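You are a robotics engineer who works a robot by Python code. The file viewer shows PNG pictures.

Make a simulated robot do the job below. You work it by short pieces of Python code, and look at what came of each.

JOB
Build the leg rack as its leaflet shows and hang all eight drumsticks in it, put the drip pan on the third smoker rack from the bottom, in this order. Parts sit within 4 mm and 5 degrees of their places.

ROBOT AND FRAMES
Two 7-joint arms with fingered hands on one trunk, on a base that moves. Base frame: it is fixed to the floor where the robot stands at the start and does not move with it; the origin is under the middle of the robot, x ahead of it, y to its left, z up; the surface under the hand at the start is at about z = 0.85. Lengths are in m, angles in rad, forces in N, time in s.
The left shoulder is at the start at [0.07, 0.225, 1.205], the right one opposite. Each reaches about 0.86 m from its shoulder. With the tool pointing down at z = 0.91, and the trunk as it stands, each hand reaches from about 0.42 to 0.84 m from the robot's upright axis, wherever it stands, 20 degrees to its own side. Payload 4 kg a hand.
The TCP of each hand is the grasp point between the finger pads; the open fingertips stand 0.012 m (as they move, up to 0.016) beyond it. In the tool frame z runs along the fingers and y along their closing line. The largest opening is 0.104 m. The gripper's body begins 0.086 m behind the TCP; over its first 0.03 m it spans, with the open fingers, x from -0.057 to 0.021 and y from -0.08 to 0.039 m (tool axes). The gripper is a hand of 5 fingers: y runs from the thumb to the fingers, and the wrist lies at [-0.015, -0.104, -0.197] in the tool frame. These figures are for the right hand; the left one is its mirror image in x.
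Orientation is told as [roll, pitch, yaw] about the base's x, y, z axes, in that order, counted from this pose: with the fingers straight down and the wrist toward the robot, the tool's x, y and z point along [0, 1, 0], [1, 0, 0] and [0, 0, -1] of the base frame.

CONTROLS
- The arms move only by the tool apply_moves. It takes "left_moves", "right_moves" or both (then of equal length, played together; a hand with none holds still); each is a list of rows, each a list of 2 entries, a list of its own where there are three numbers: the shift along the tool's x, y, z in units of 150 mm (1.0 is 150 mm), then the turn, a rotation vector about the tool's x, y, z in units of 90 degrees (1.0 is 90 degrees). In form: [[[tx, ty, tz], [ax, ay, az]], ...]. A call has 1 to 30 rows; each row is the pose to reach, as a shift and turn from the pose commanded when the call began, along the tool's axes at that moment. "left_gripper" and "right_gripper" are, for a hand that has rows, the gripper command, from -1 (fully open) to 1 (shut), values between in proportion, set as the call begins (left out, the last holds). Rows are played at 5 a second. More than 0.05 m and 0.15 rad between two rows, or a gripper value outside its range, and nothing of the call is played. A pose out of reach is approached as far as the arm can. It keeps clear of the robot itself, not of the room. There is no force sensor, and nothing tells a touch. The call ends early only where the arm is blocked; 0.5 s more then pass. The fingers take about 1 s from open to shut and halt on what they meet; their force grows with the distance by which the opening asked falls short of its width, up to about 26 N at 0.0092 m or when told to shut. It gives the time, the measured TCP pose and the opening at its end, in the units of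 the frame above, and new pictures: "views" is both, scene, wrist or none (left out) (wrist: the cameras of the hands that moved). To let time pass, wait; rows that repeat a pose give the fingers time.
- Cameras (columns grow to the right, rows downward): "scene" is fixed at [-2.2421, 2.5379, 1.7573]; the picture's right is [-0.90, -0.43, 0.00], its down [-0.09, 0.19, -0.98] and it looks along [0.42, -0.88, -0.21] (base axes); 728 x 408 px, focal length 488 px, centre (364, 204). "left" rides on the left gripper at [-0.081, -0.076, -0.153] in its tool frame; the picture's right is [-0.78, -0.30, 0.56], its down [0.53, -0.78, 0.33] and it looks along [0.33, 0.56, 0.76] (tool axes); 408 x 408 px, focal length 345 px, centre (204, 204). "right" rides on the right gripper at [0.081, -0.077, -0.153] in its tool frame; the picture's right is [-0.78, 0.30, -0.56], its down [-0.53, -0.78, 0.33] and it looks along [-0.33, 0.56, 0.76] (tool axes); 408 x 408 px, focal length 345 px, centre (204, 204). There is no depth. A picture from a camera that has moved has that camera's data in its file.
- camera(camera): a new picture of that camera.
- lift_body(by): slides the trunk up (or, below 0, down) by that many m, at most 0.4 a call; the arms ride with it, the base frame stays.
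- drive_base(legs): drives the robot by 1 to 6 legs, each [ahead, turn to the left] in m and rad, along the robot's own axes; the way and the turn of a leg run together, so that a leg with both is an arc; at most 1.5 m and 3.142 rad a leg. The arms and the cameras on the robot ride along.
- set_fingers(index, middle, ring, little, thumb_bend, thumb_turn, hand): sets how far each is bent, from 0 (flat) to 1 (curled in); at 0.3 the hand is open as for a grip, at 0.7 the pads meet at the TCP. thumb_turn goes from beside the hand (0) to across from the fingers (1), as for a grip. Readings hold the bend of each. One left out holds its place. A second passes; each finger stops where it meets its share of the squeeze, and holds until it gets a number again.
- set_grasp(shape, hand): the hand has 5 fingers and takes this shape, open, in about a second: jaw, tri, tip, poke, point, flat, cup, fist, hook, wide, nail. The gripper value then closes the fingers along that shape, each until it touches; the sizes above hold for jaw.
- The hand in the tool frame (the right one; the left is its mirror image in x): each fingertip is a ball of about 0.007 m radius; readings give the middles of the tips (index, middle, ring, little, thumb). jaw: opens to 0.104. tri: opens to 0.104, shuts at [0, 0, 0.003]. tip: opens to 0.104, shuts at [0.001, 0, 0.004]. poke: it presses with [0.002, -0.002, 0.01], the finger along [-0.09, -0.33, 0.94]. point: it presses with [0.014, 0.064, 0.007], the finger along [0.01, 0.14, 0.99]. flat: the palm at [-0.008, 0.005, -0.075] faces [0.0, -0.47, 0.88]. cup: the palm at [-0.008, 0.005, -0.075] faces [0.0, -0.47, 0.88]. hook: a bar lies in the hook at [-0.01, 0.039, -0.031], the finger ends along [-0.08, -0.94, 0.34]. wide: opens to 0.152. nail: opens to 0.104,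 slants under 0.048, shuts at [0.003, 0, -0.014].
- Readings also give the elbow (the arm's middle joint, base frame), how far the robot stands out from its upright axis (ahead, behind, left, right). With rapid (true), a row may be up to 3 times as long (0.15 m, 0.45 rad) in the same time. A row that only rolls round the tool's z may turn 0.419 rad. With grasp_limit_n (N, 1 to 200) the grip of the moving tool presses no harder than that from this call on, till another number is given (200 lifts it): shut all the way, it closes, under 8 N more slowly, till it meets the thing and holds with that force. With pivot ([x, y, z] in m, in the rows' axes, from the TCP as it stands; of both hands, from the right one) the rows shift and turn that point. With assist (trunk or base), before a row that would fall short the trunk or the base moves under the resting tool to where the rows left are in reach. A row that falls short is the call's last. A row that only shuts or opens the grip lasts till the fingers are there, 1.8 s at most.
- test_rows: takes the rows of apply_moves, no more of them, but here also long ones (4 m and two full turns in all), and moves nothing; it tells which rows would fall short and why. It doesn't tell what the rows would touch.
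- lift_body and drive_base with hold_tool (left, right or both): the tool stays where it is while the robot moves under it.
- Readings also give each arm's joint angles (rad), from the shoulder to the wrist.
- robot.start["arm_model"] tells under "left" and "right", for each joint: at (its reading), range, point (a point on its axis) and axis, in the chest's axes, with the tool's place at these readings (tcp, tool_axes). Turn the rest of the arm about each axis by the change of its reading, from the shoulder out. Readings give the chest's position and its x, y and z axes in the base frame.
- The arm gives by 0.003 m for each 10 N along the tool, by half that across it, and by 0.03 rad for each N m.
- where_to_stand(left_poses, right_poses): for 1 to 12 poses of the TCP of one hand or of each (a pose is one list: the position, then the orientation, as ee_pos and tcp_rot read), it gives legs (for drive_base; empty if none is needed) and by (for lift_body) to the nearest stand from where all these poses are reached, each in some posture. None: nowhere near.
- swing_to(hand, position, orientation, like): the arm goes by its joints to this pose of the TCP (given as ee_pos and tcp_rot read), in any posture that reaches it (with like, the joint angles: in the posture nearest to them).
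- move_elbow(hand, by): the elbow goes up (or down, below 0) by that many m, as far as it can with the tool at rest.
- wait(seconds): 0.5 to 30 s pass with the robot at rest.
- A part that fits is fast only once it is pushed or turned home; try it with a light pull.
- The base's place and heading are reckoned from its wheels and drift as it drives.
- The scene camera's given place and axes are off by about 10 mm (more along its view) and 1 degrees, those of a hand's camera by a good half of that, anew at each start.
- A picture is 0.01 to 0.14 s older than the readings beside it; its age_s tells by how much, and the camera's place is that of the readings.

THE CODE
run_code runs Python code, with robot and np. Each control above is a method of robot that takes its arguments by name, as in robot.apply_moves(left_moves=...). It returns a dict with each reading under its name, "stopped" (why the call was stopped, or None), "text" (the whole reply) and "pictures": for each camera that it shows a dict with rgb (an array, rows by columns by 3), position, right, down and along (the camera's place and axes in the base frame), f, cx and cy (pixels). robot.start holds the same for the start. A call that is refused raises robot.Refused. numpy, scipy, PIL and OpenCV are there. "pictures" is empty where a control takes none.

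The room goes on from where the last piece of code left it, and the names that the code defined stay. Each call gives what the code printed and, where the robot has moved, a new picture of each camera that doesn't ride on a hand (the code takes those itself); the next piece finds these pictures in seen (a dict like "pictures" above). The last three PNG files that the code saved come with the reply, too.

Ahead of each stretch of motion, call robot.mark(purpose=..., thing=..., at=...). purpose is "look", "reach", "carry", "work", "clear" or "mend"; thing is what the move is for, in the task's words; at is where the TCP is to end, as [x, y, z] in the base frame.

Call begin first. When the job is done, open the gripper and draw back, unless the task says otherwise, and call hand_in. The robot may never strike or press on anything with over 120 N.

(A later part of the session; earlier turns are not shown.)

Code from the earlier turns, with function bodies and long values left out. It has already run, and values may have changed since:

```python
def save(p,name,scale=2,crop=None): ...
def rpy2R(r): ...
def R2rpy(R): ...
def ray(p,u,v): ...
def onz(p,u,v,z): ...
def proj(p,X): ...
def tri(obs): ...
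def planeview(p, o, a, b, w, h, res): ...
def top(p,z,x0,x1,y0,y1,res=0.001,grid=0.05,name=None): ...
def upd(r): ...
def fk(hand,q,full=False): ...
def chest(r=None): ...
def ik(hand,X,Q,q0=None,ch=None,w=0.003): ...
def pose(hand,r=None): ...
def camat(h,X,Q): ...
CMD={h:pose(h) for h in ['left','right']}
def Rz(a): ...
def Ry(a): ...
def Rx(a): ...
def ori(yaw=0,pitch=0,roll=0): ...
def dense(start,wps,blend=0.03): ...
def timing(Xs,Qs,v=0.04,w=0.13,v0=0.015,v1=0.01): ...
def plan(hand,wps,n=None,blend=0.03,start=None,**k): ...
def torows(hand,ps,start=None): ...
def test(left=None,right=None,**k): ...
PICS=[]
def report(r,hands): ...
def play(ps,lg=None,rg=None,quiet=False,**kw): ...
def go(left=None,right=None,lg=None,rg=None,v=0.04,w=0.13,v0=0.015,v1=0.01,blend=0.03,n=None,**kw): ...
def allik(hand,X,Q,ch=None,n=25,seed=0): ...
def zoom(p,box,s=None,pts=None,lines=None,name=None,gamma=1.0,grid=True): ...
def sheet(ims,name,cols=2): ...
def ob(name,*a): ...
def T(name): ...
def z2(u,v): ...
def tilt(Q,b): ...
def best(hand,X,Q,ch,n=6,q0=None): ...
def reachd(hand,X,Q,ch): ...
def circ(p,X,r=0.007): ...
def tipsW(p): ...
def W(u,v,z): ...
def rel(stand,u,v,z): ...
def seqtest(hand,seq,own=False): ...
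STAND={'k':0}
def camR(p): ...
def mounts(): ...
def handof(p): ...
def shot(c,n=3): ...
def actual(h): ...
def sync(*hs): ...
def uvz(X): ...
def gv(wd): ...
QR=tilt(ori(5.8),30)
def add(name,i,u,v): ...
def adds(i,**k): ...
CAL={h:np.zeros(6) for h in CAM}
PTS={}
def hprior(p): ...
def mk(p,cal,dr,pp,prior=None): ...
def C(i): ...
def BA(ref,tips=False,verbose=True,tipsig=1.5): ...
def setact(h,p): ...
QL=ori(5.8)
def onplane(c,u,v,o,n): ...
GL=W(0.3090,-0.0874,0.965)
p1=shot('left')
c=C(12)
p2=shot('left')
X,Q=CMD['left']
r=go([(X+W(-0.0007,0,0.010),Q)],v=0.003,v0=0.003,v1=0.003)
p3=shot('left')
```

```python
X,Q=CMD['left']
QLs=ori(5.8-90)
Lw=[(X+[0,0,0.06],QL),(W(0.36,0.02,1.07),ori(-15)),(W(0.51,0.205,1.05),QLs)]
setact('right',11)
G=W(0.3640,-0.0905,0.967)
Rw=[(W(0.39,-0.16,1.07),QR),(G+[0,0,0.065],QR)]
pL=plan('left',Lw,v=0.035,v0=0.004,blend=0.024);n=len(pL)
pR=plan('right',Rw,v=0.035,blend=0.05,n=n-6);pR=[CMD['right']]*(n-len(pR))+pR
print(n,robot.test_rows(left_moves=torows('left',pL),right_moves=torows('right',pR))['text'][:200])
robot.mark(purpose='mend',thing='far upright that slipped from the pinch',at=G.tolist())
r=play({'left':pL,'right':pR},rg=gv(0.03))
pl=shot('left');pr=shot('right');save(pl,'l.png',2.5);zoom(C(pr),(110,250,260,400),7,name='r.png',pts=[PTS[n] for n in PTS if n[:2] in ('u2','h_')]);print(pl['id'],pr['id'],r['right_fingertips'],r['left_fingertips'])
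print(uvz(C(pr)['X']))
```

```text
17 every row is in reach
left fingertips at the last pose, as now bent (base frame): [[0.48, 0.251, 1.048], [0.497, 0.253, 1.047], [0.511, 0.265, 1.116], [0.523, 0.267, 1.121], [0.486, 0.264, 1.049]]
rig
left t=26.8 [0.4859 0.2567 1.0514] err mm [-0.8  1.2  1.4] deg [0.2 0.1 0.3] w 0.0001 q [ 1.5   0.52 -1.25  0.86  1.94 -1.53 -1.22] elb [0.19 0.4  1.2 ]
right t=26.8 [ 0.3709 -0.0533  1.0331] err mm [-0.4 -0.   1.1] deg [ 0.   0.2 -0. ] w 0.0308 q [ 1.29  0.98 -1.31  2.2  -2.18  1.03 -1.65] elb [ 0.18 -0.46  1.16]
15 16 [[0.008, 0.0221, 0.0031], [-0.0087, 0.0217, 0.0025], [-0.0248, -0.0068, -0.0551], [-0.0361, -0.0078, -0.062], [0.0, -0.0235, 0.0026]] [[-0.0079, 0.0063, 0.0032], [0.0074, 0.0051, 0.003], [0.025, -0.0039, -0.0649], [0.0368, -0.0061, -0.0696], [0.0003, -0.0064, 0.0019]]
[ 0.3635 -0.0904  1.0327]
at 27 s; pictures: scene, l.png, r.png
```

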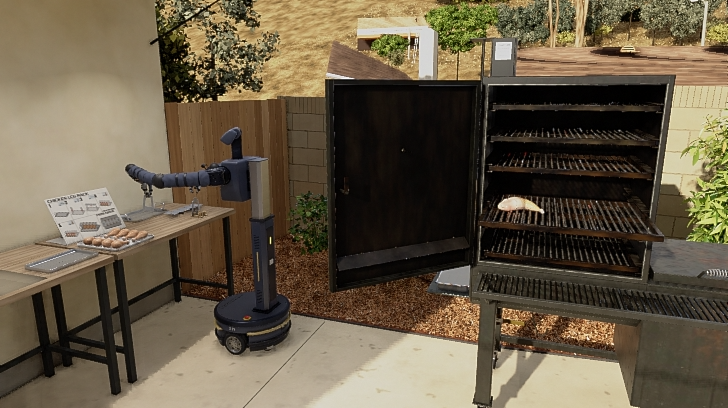

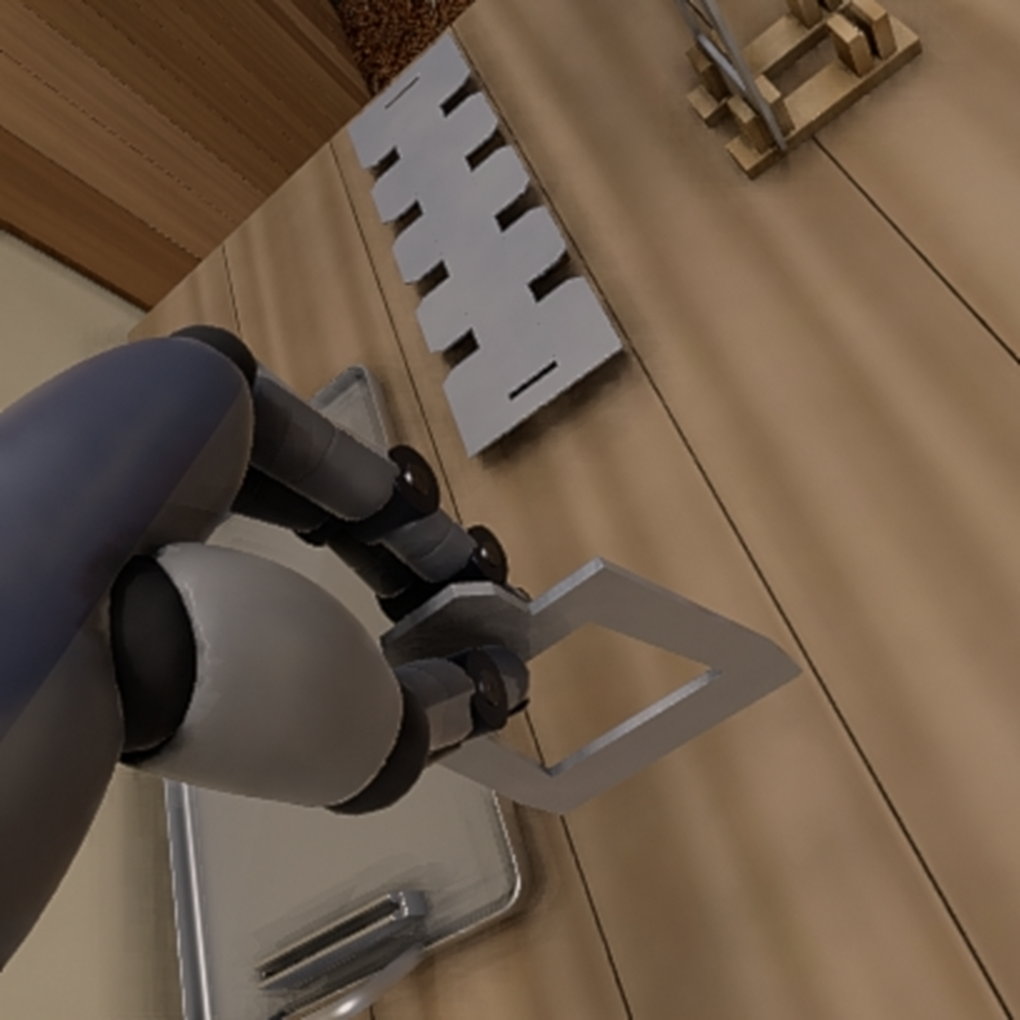

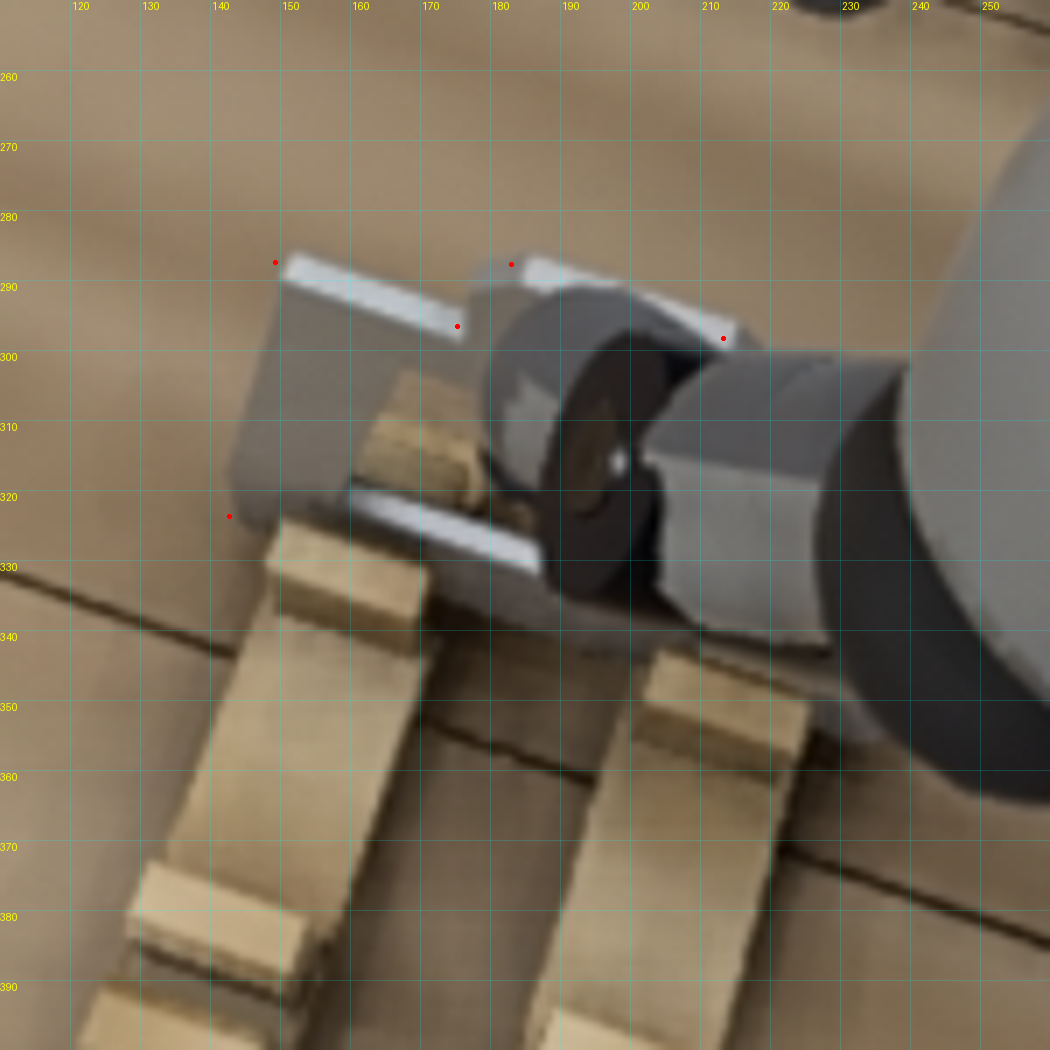

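```python
setact('right',16)
G=W(0.3647,-0.0915,0.968)
r=go(None,[(G+[0,0,0.04],QR),(G,QR)],v=0.025,blend=0.01)
p1=shot('right');c=C(p1);print(p1['id'],uvz(c['X']))
zoom(c,(120,220,260,350),8,name='r.png',pts=[PTS[n]+W(0,-0.0016,0) for n in PTS if n[:2] in ('u2',)])
```

```text
right t=27.9 [ 0.3723 -0.0528  0.9685] err mm [0.2 1.4 0.5] deg [ 0.   0.2 -0. ] w 0.0308 q [ 1.14  0.97 -1.37  2.16 -2.37  0.93 -1.62] elb [ 0.17 -0.46  1.13]
17 [ 0.3646 -0.09    0.9682]
at 28 s; pictures: scene, r.png
```

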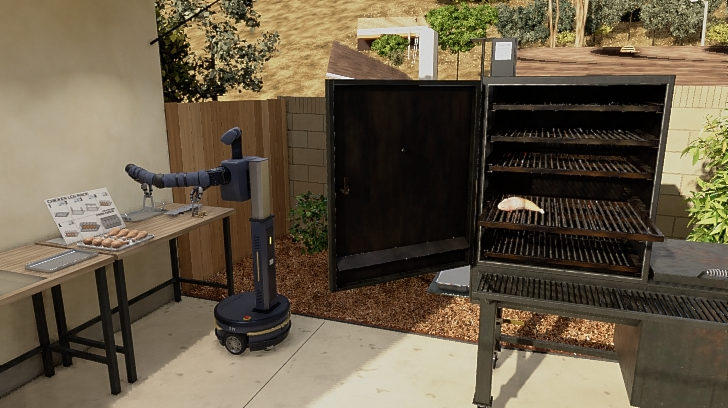

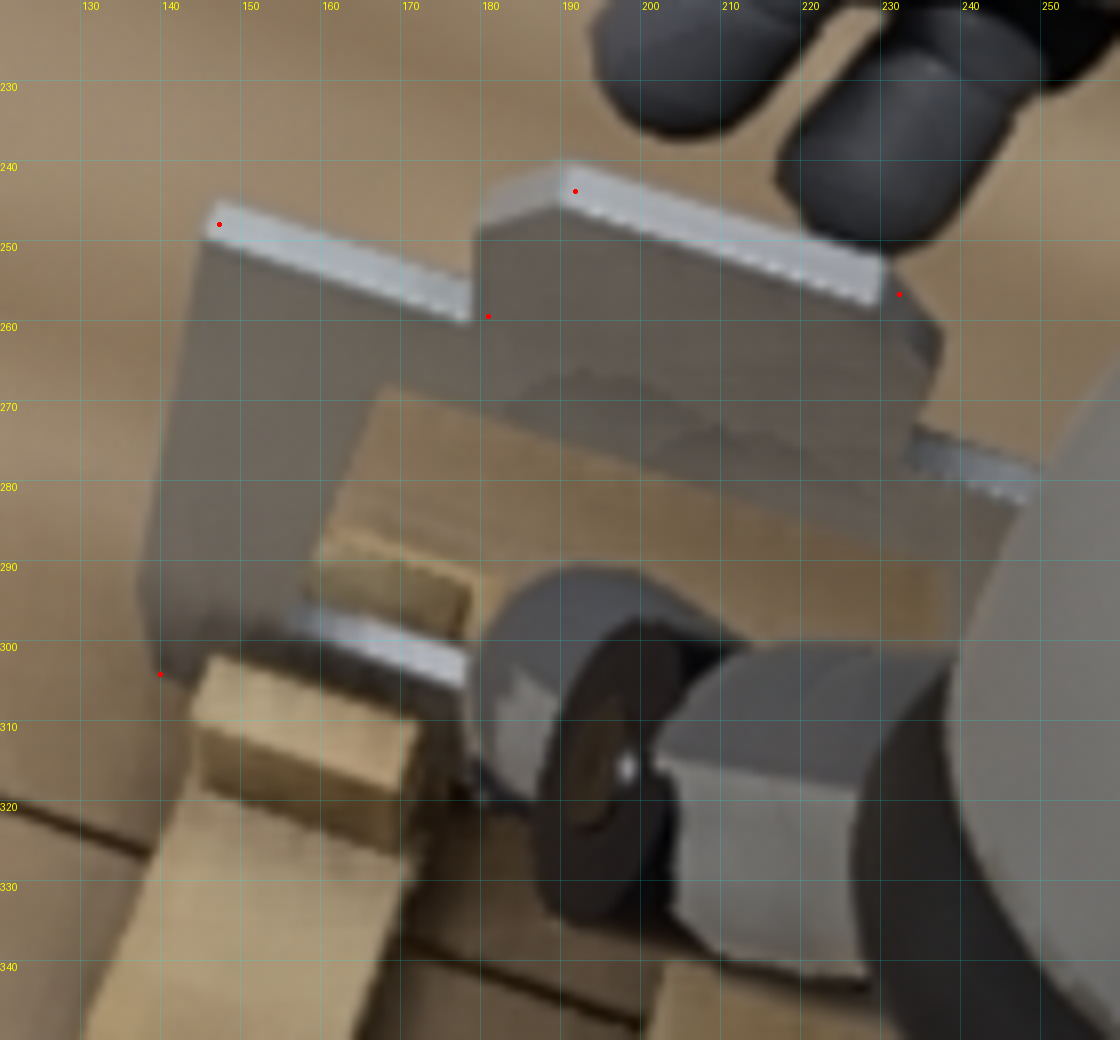

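```python
r=go(None,[CMD['right']],rg=1.0,grasp_limit_n=18);print(r['right_fingertips'])
p2=shot('right')
X,Q=CMD['right']
robot.mark(purpose='carry',thing='upright',at=W(0.7455,-0.085,0.97).tolist())
r=go(None,[(X+W(0,0,0.008),Q)],v=0.003,v0=0.003,v1=0.003);print(r['right_fingertips'])
p3=shot('right')
sheet([zoom(q,(120,220,260,350),5) for q in (p1,p2,p3)],'a.png',3)
```

```text
right t=29.6 [ 0.3723 -0.0528  0.9686] err mm [0.2 1.4 0.6] deg [ 0.   0.2 -0. ] w 0.0008 q [ 1.14  0.97 -1.37  2.16 -2.37  0.93 -1.62] elb [ 0.17 -0.46  1.13]
[[0.0094, 0.0036, 0.0045], [-0.0088, 0.0054, 0.0029], [-0.0247, -0.0072, -0.0567], [-0.0364, -0.0082, -0.0627], [-0.0005, -0.0087, 0.0029]]
right t=30.7 [ 0.3726 -0.0536  0.9766] err mm [0.5 0.6 0.6] deg [ 0.   0.2 -0.1] w 0.0002 q [ 1.16  0.98 -1.36  2.17 -2.34  0.94 -1.63] elb [ 0.17 -0.47  1.14]
[[0.0094, 0.0036, 0.0045], [-0.0099, 0.0058, 0.0024], [-0.0256, -0.006, -0.0645], [-0.0359, -0.007, -0.0699], [0.0, -0.0082, 0.0022]]
at 31 s; pictures: scene
```

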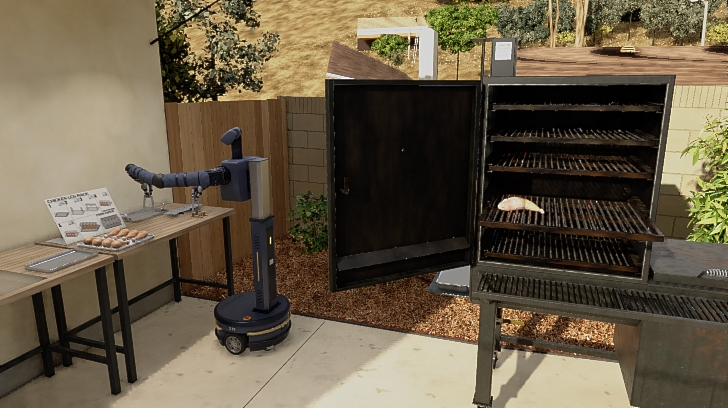

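View /workdir/runs/start0/a.png

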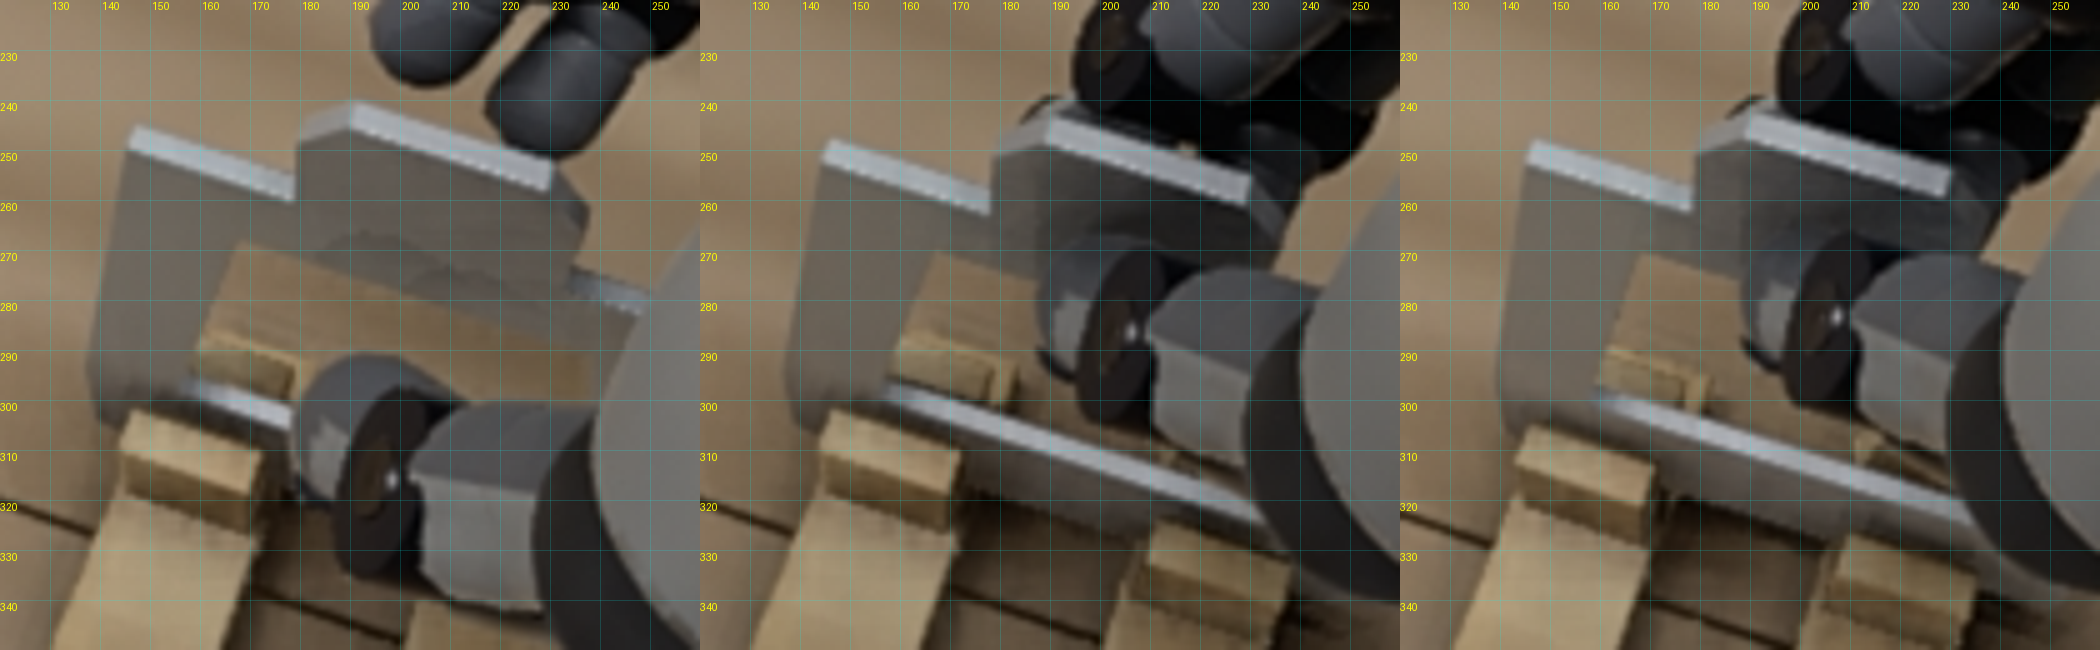

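```python
X,Q=CMD['right']
QRs=tilt(ori(5.8-90),30)
ps=[(X+[0,0,z],Q) for z in (0.004,0.009,0.016,0.025)]
ps+=plan('right',[(X+[0,0,0.07],Q),(W(0.50,-0.085,1.04),QRs)],start=ps[-1],v=0.03,v0=0.01,blend=0.02)
print(len(ps),robot.test_rows(right_moves=torows('right',ps))['text'][:200])
r=play({'right':ps})
pr=shot('right');save(pr,'r.png',2.5);print(pr['id'],r['right_fingertips'])
```

```text
20 every row is in reach
right fingertips at the last pose, as now bent (base frame): [[0.516, -0.038, 1.041], [0.499, -0.04, 1.032], [0.451, -0.034, 1.084], [0.439, -0.034, 1.083], [0.506, -0.027, 1.038
right t=35.2 [ 0.5057 -0.0351  1.0384] err mm [-0.3 -1.1 -1.6] deg [-0.1 -0.1 -0.1] w 0.0002 q [ 1.61  0.2  -1.7   1.41 -2.18  1.93 -0.27] elb [ 0.29 -0.23  1.24]
20 [[0.0048, 0.0029, 0.0042], [-0.0099, 0.0058, 0.0024], [-0.0242, -0.0041, -0.0647], [-0.0363, -0.005, -0.071], [-0.0018, -0.0084, 0.002]]
at 35 s; pictures: scene, r.png
```

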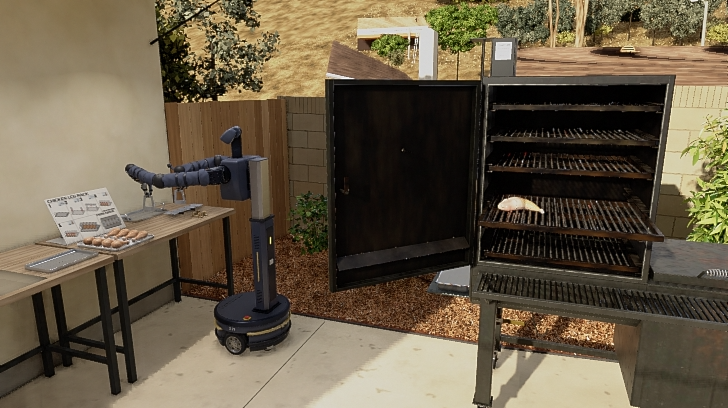

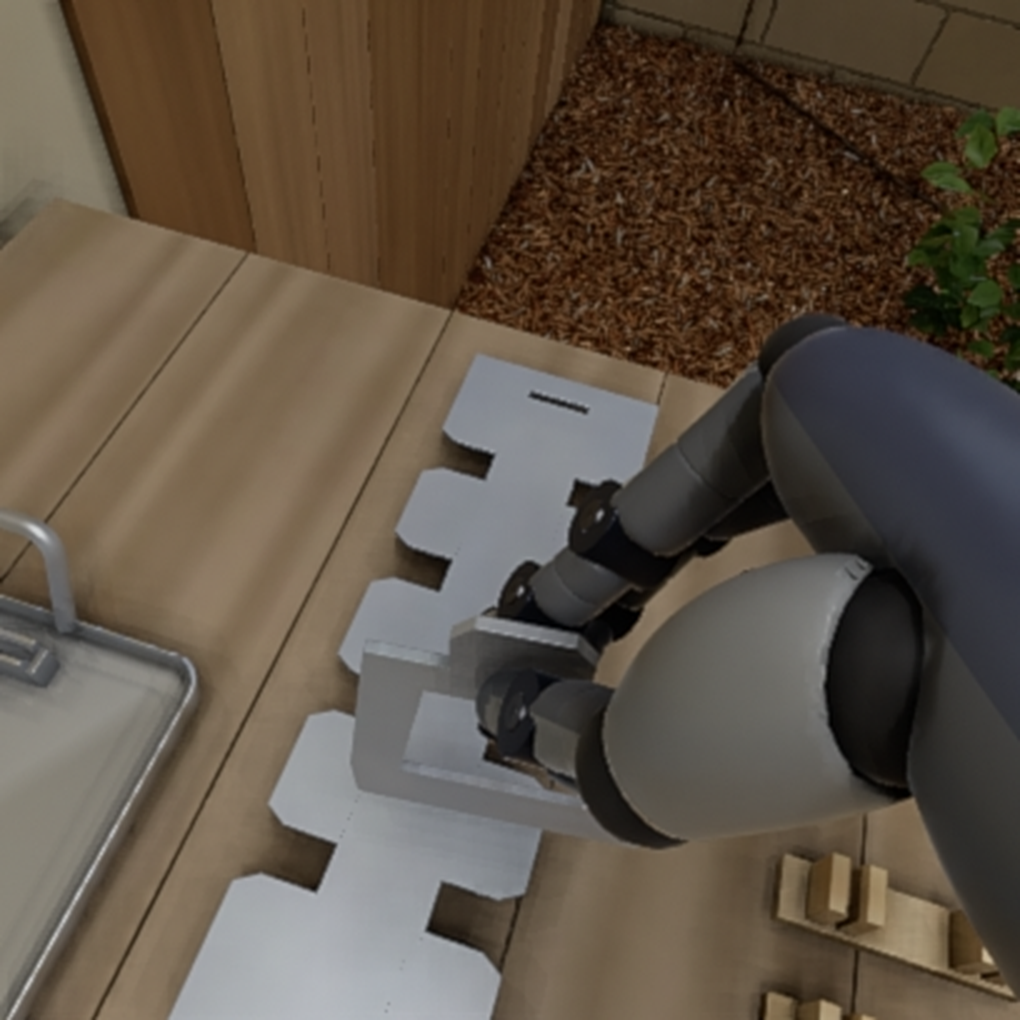

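```python
r=upd(robot.drive_base(legs=[[0.24,0.0]]));STAND['k']=2
print(r['text'])
pl=shot('left');pr=shot('right');save(pl,'l.png',2.5);save(pr,'r.png',2.5);print(pl['id'],pr['id'])
for h,p in (('left',pl),('right',pr)):CMD[h]=hprior(p)
```

```text
time_s: 37.6
left_ee_pos: [0.7228, 0.2861, 1.0516]
left_tcp_rot: [0.0, 0.005, -1.469]
left_gripper_width: 0.0001
left_shape: tri
left_bend: [0.7, 0.71, 1.0, 1.0, 0.69, 1.0]
left_fingertips: [[-0.0095, 0.0057, 0.0044], [0.0063, 0.0046, 0.0032], [0.025, -0.0039, -0.0649], [0.0368, -0.0061, -0.0696], [-0.0018, -0.0068, 0.0017]]
left_joint angles: [1.473, 0.518, -1.21, 0.855, 1.909, -1.543, -1.234]
left_elbow: [0.4244, 0.4308, 1.202]
right_ee_pos: [0.7428, -0.0051, 1.0397]
right_tcp_rot: [0.522, -0.001, -1.467]
right_gripper_width: 0.0002
right_shape: tri
right_bend: [0.69, 0.71, 1.0, 1.0, 0.69, 1.0]
right_fingertips: [[0.0048, 0.0029, 0.0042], [-0.0099, 0.0058, 0.0024], [-0.0242, -0.0041, -0.0647], [-0.0363, -0.005, -0.071], [-0.0018, -0.0084, 0.002]]
right_joint angles: [1.614, 0.199, -1.695, 1.415, -2.183, 1.929, -0.267]
right_elbow: [0.5232, -0.2048, 1.2342]
trunk travel left (down, up): [-0.718, 0.222]
robot x, y, heading: [0.0968, 0.0195, 0.11]
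stands out: [0.711, 0.27, 0.444, 0.337]
chest position: [0.1008, 0.0199, 1.2228]
chest axes: [[0.9942, 0.1077, -0.0001], [-0.1077, 0.9942, -0.0001], [0.0001, 0.0001, 1.0]]
21 22
at 38 s; pictures: scene, l.png, r.png
```

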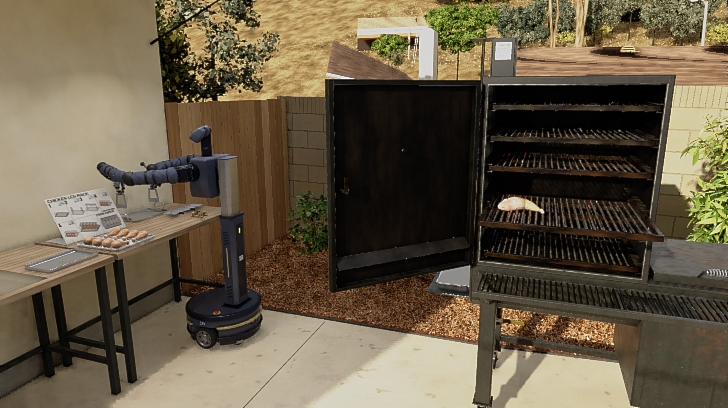

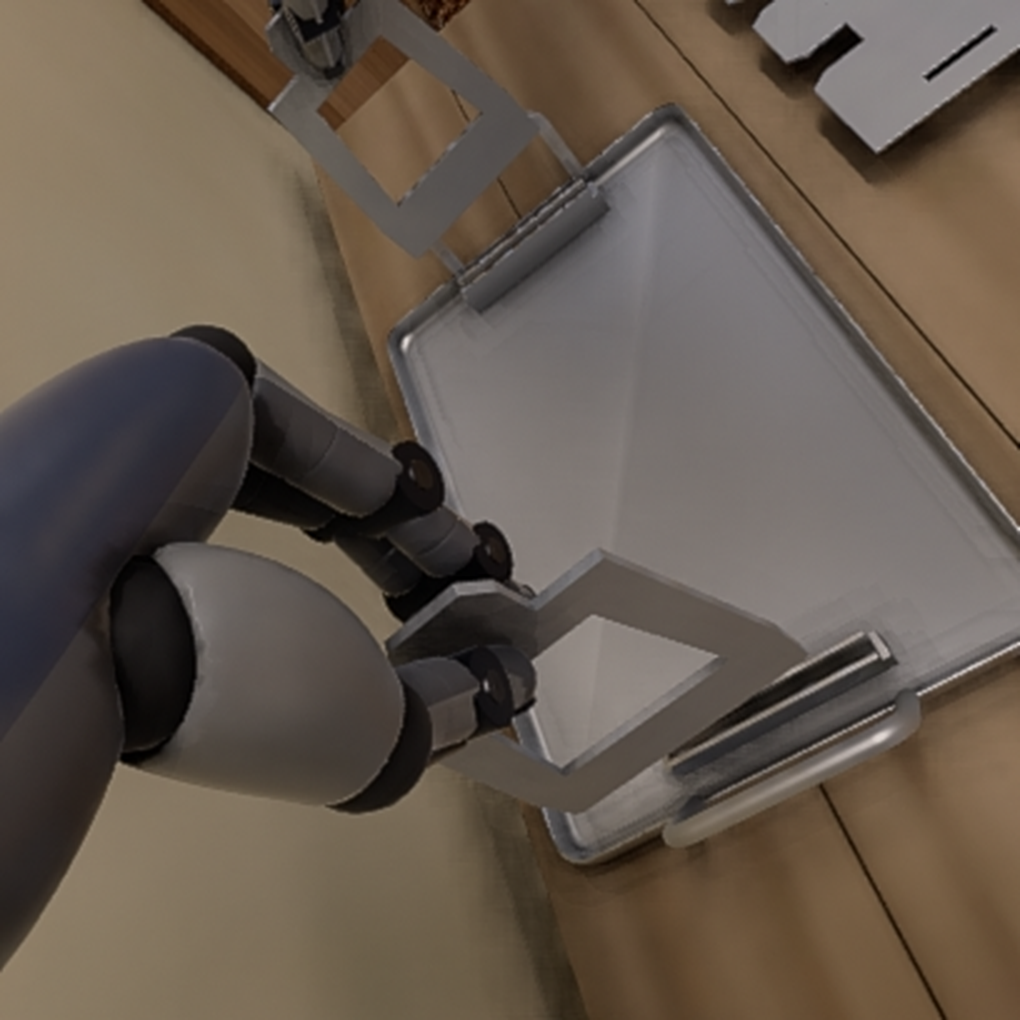

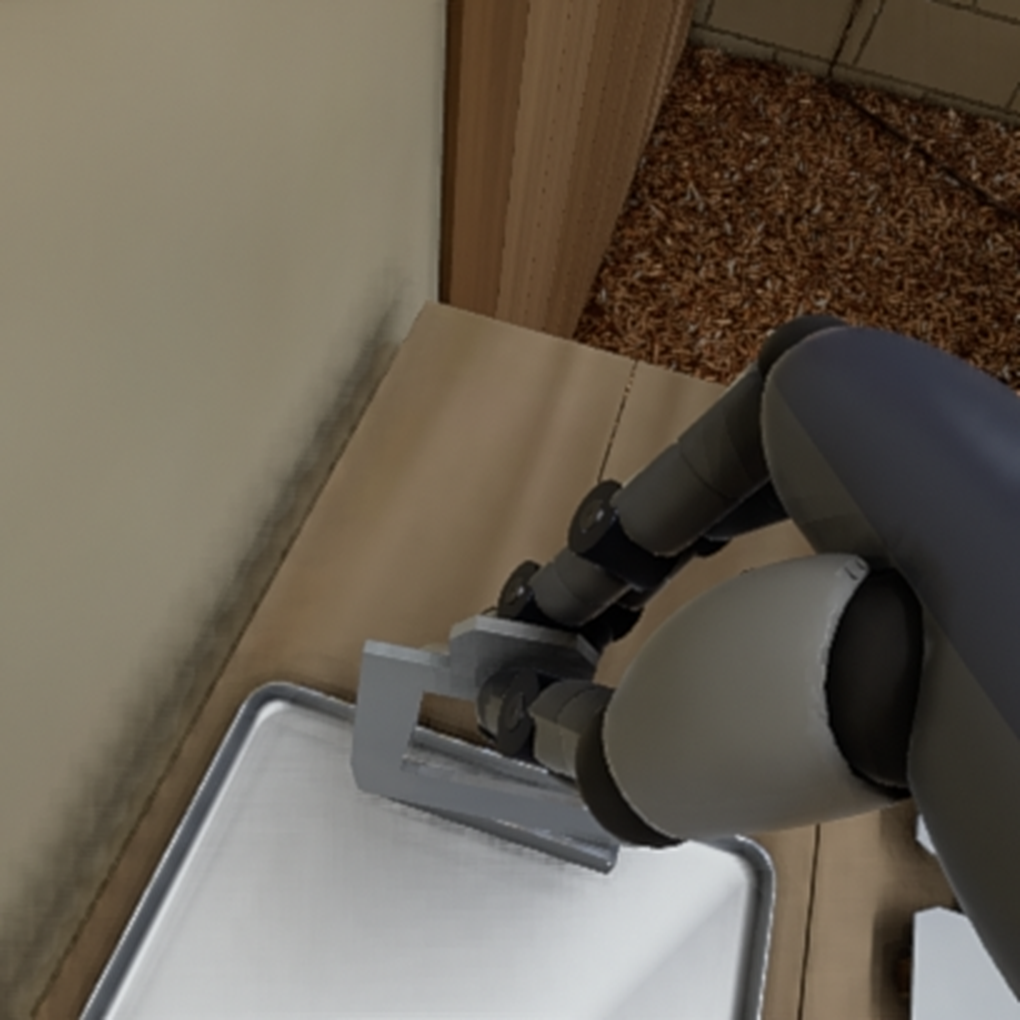

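```python
zoom(PICS[21],(150,205,385,355),7,name='a.png',gamma=0.7);zoom(PICS[21],(95,0,290,150),8,name='b.png',gamma=0.7);zoom(PICS[22],(130,235,270,360),10,name='c.png',gamma=0.7)
```

```text
at 38 s; pictures: a.png, b.png, c.png
```

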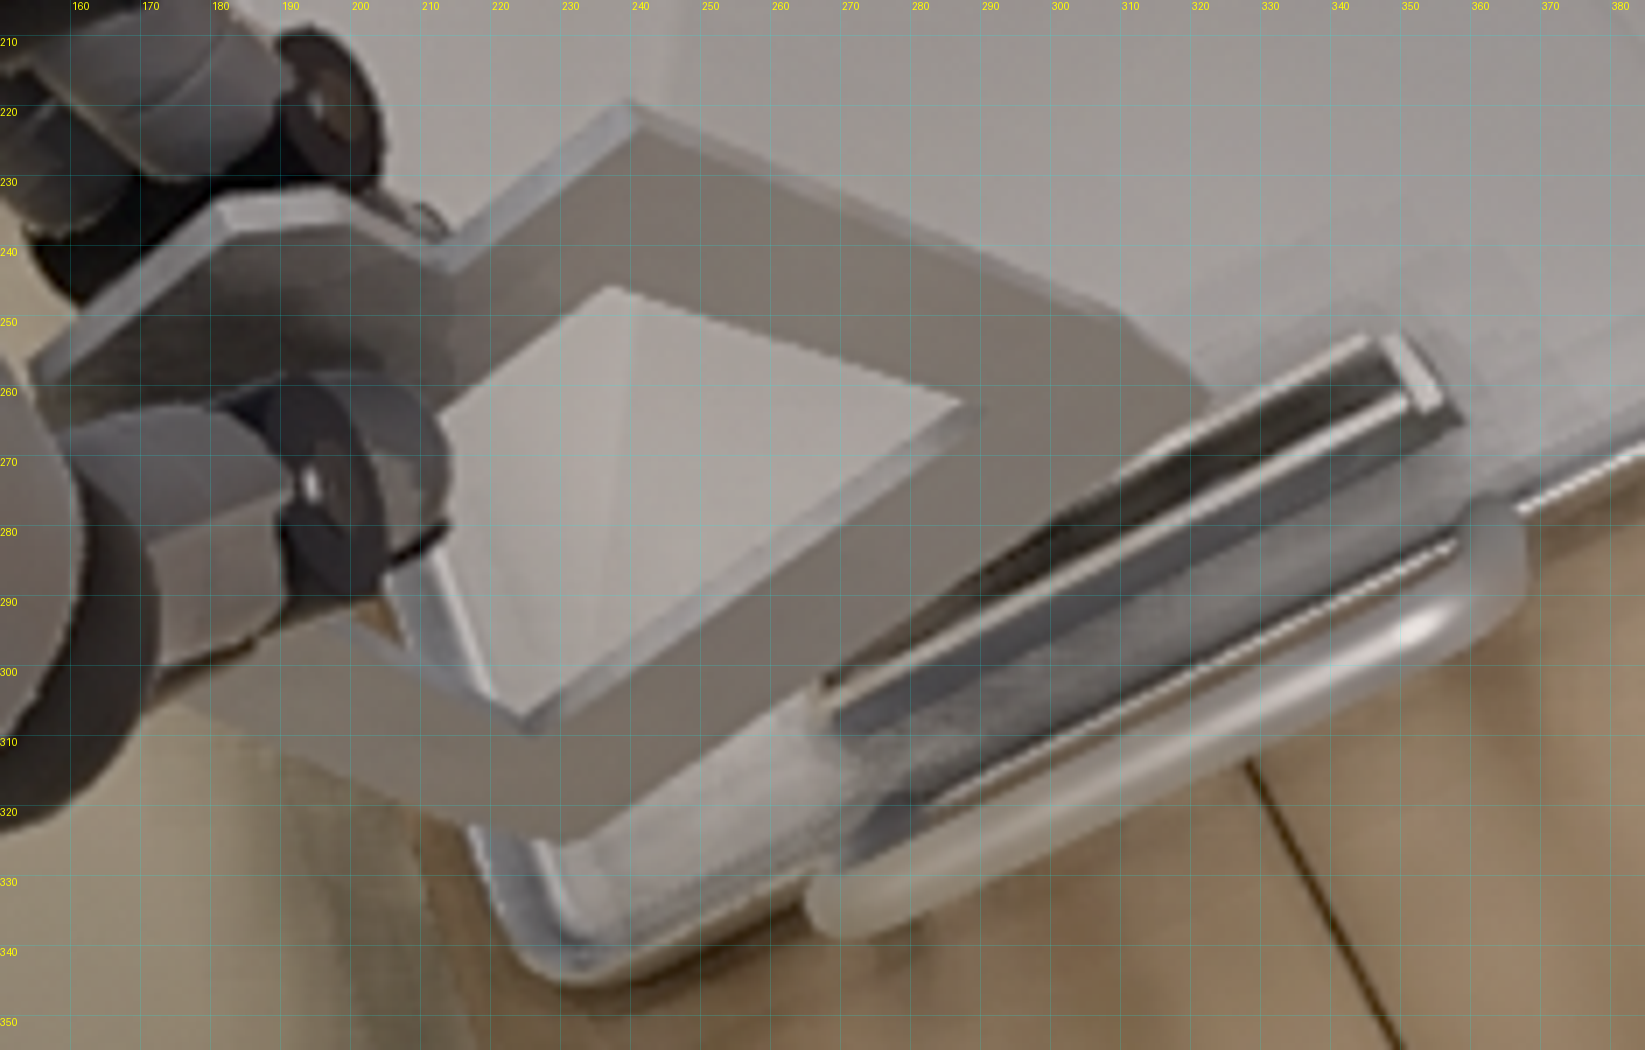

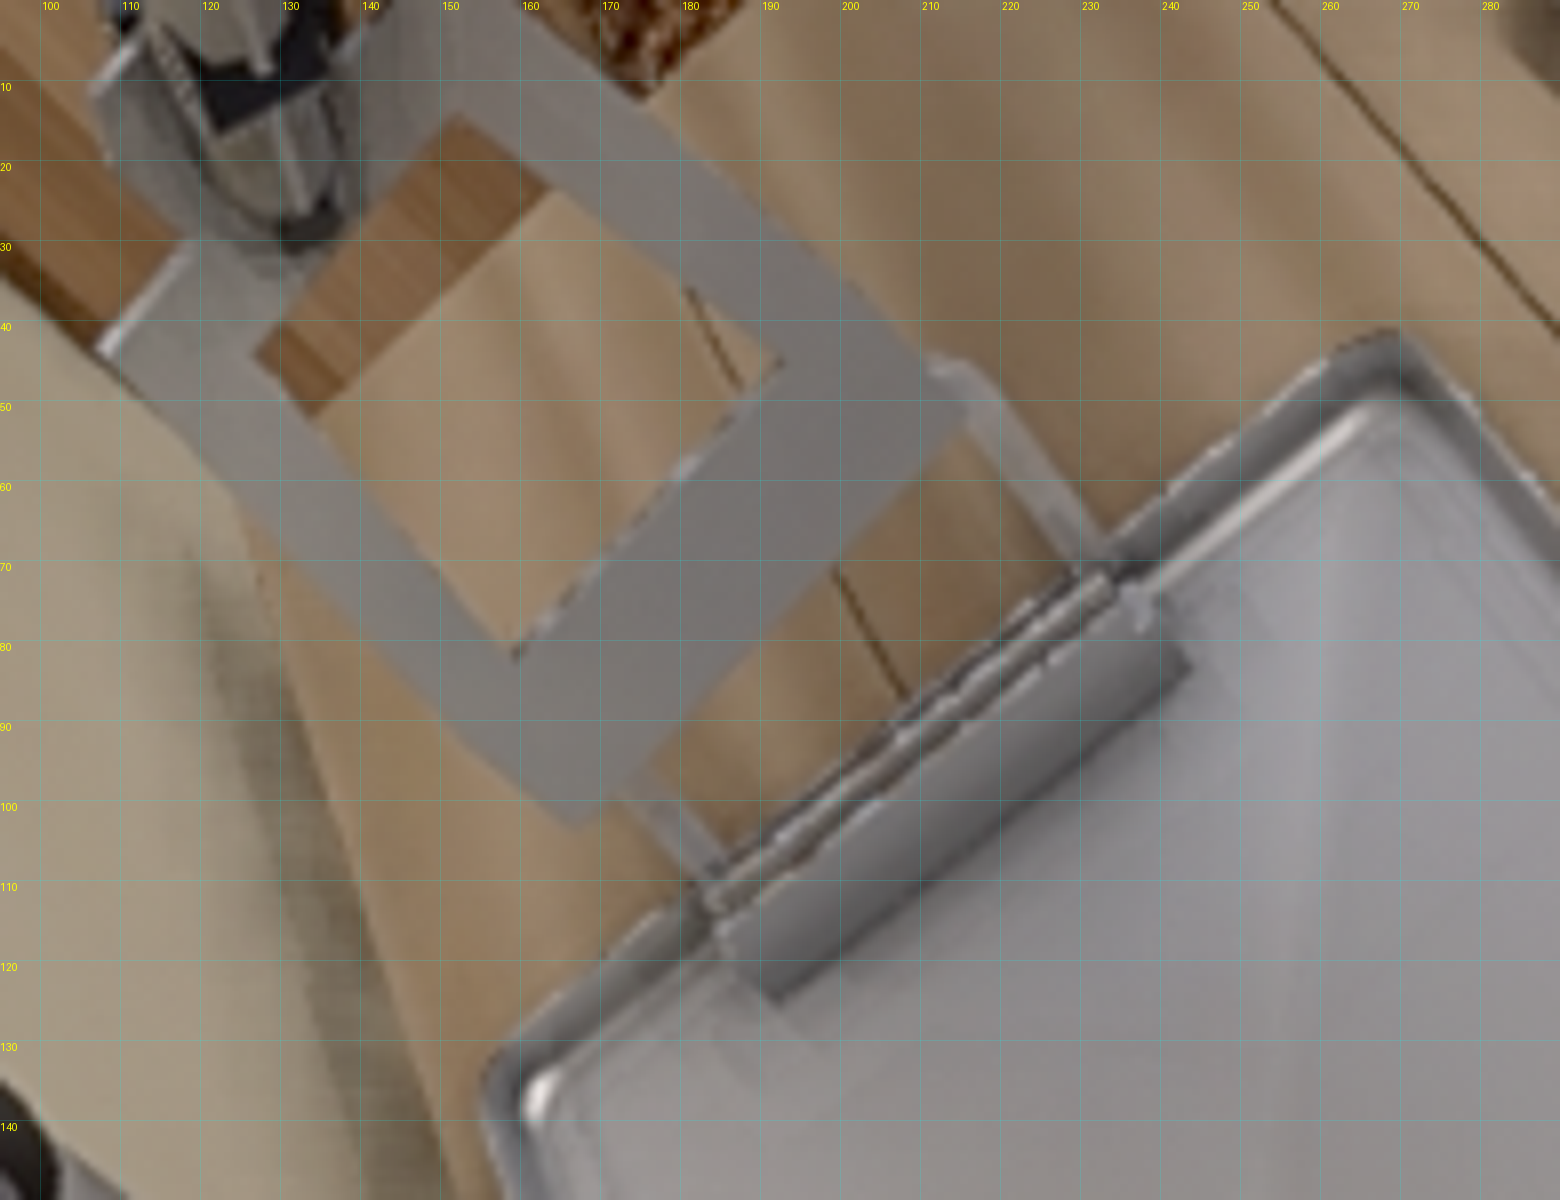

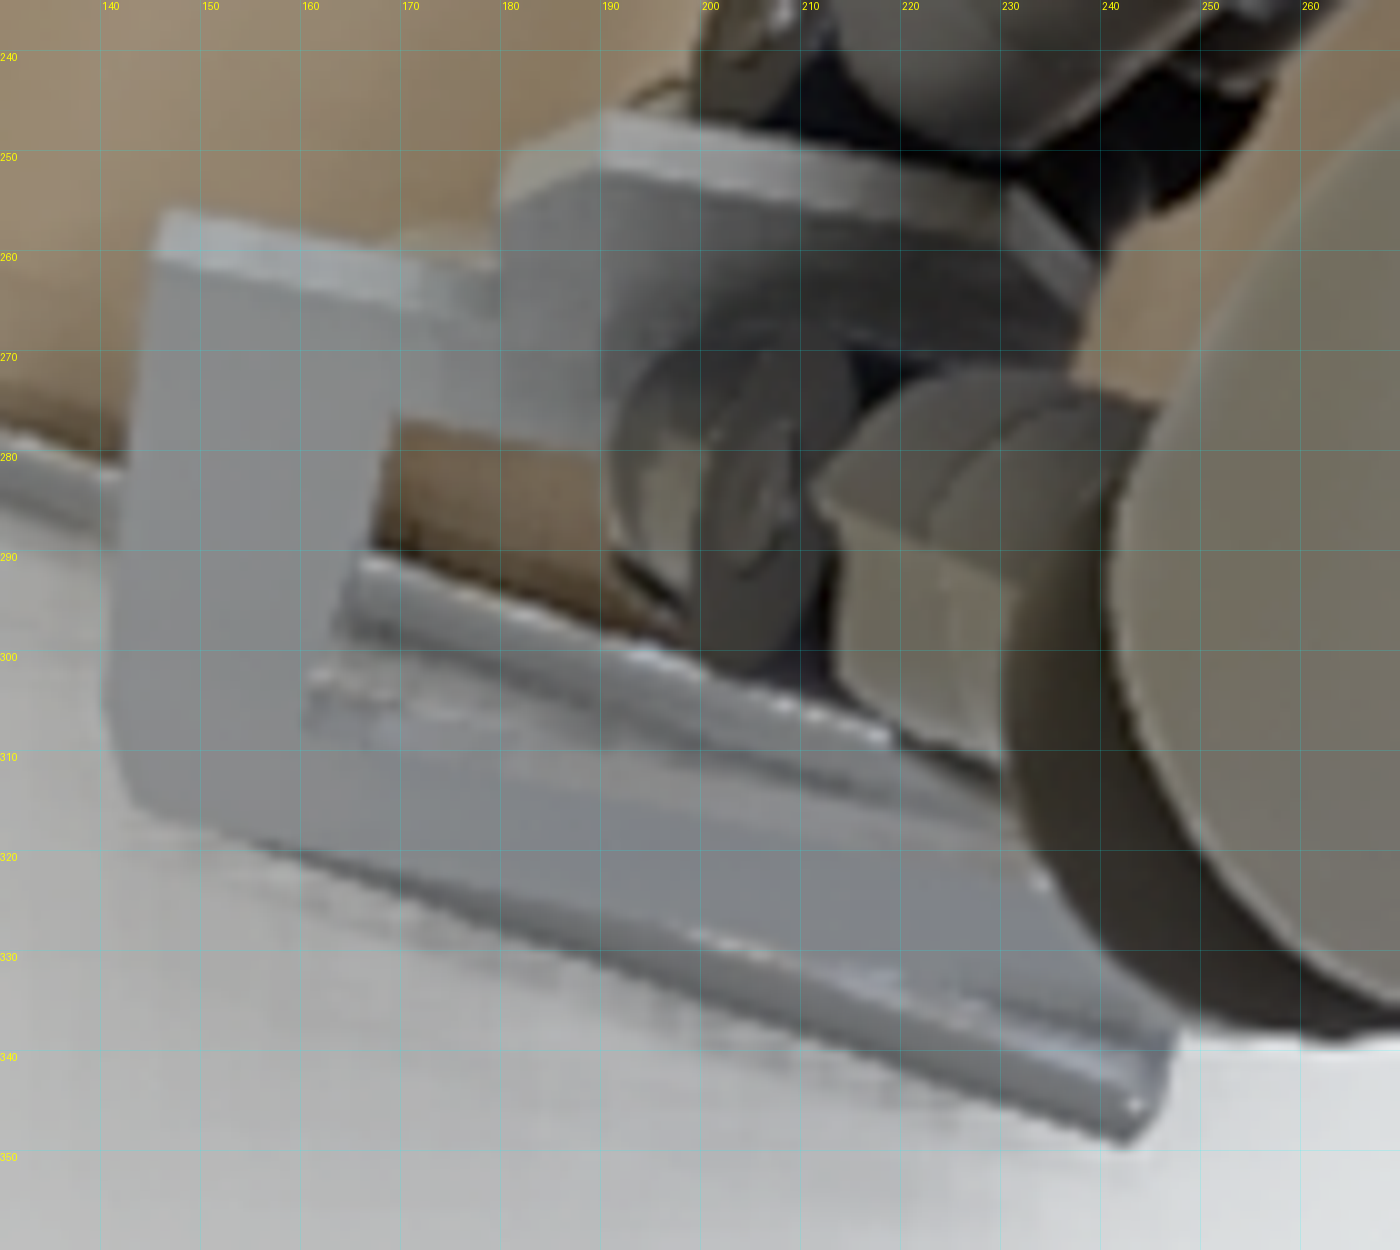

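```python
sheet([zoom(PICS[21],(280,0,408,80),7),zoom(PICS[15],(130,5,260,190),5),zoom(PICS[22],(340,310,408,408),8),zoom(PICS[15],(90,340,190,408),9,gamma=0.7)],'a.png')
zoom(PICS[20],(60,130,280,408),5,name='b.png');zoom(PICS[15],(150,205,335,335),8,name='c.png',gamma=0.7)
```

```text
at 38 s; pictures: a.png, b.png, c.png
```

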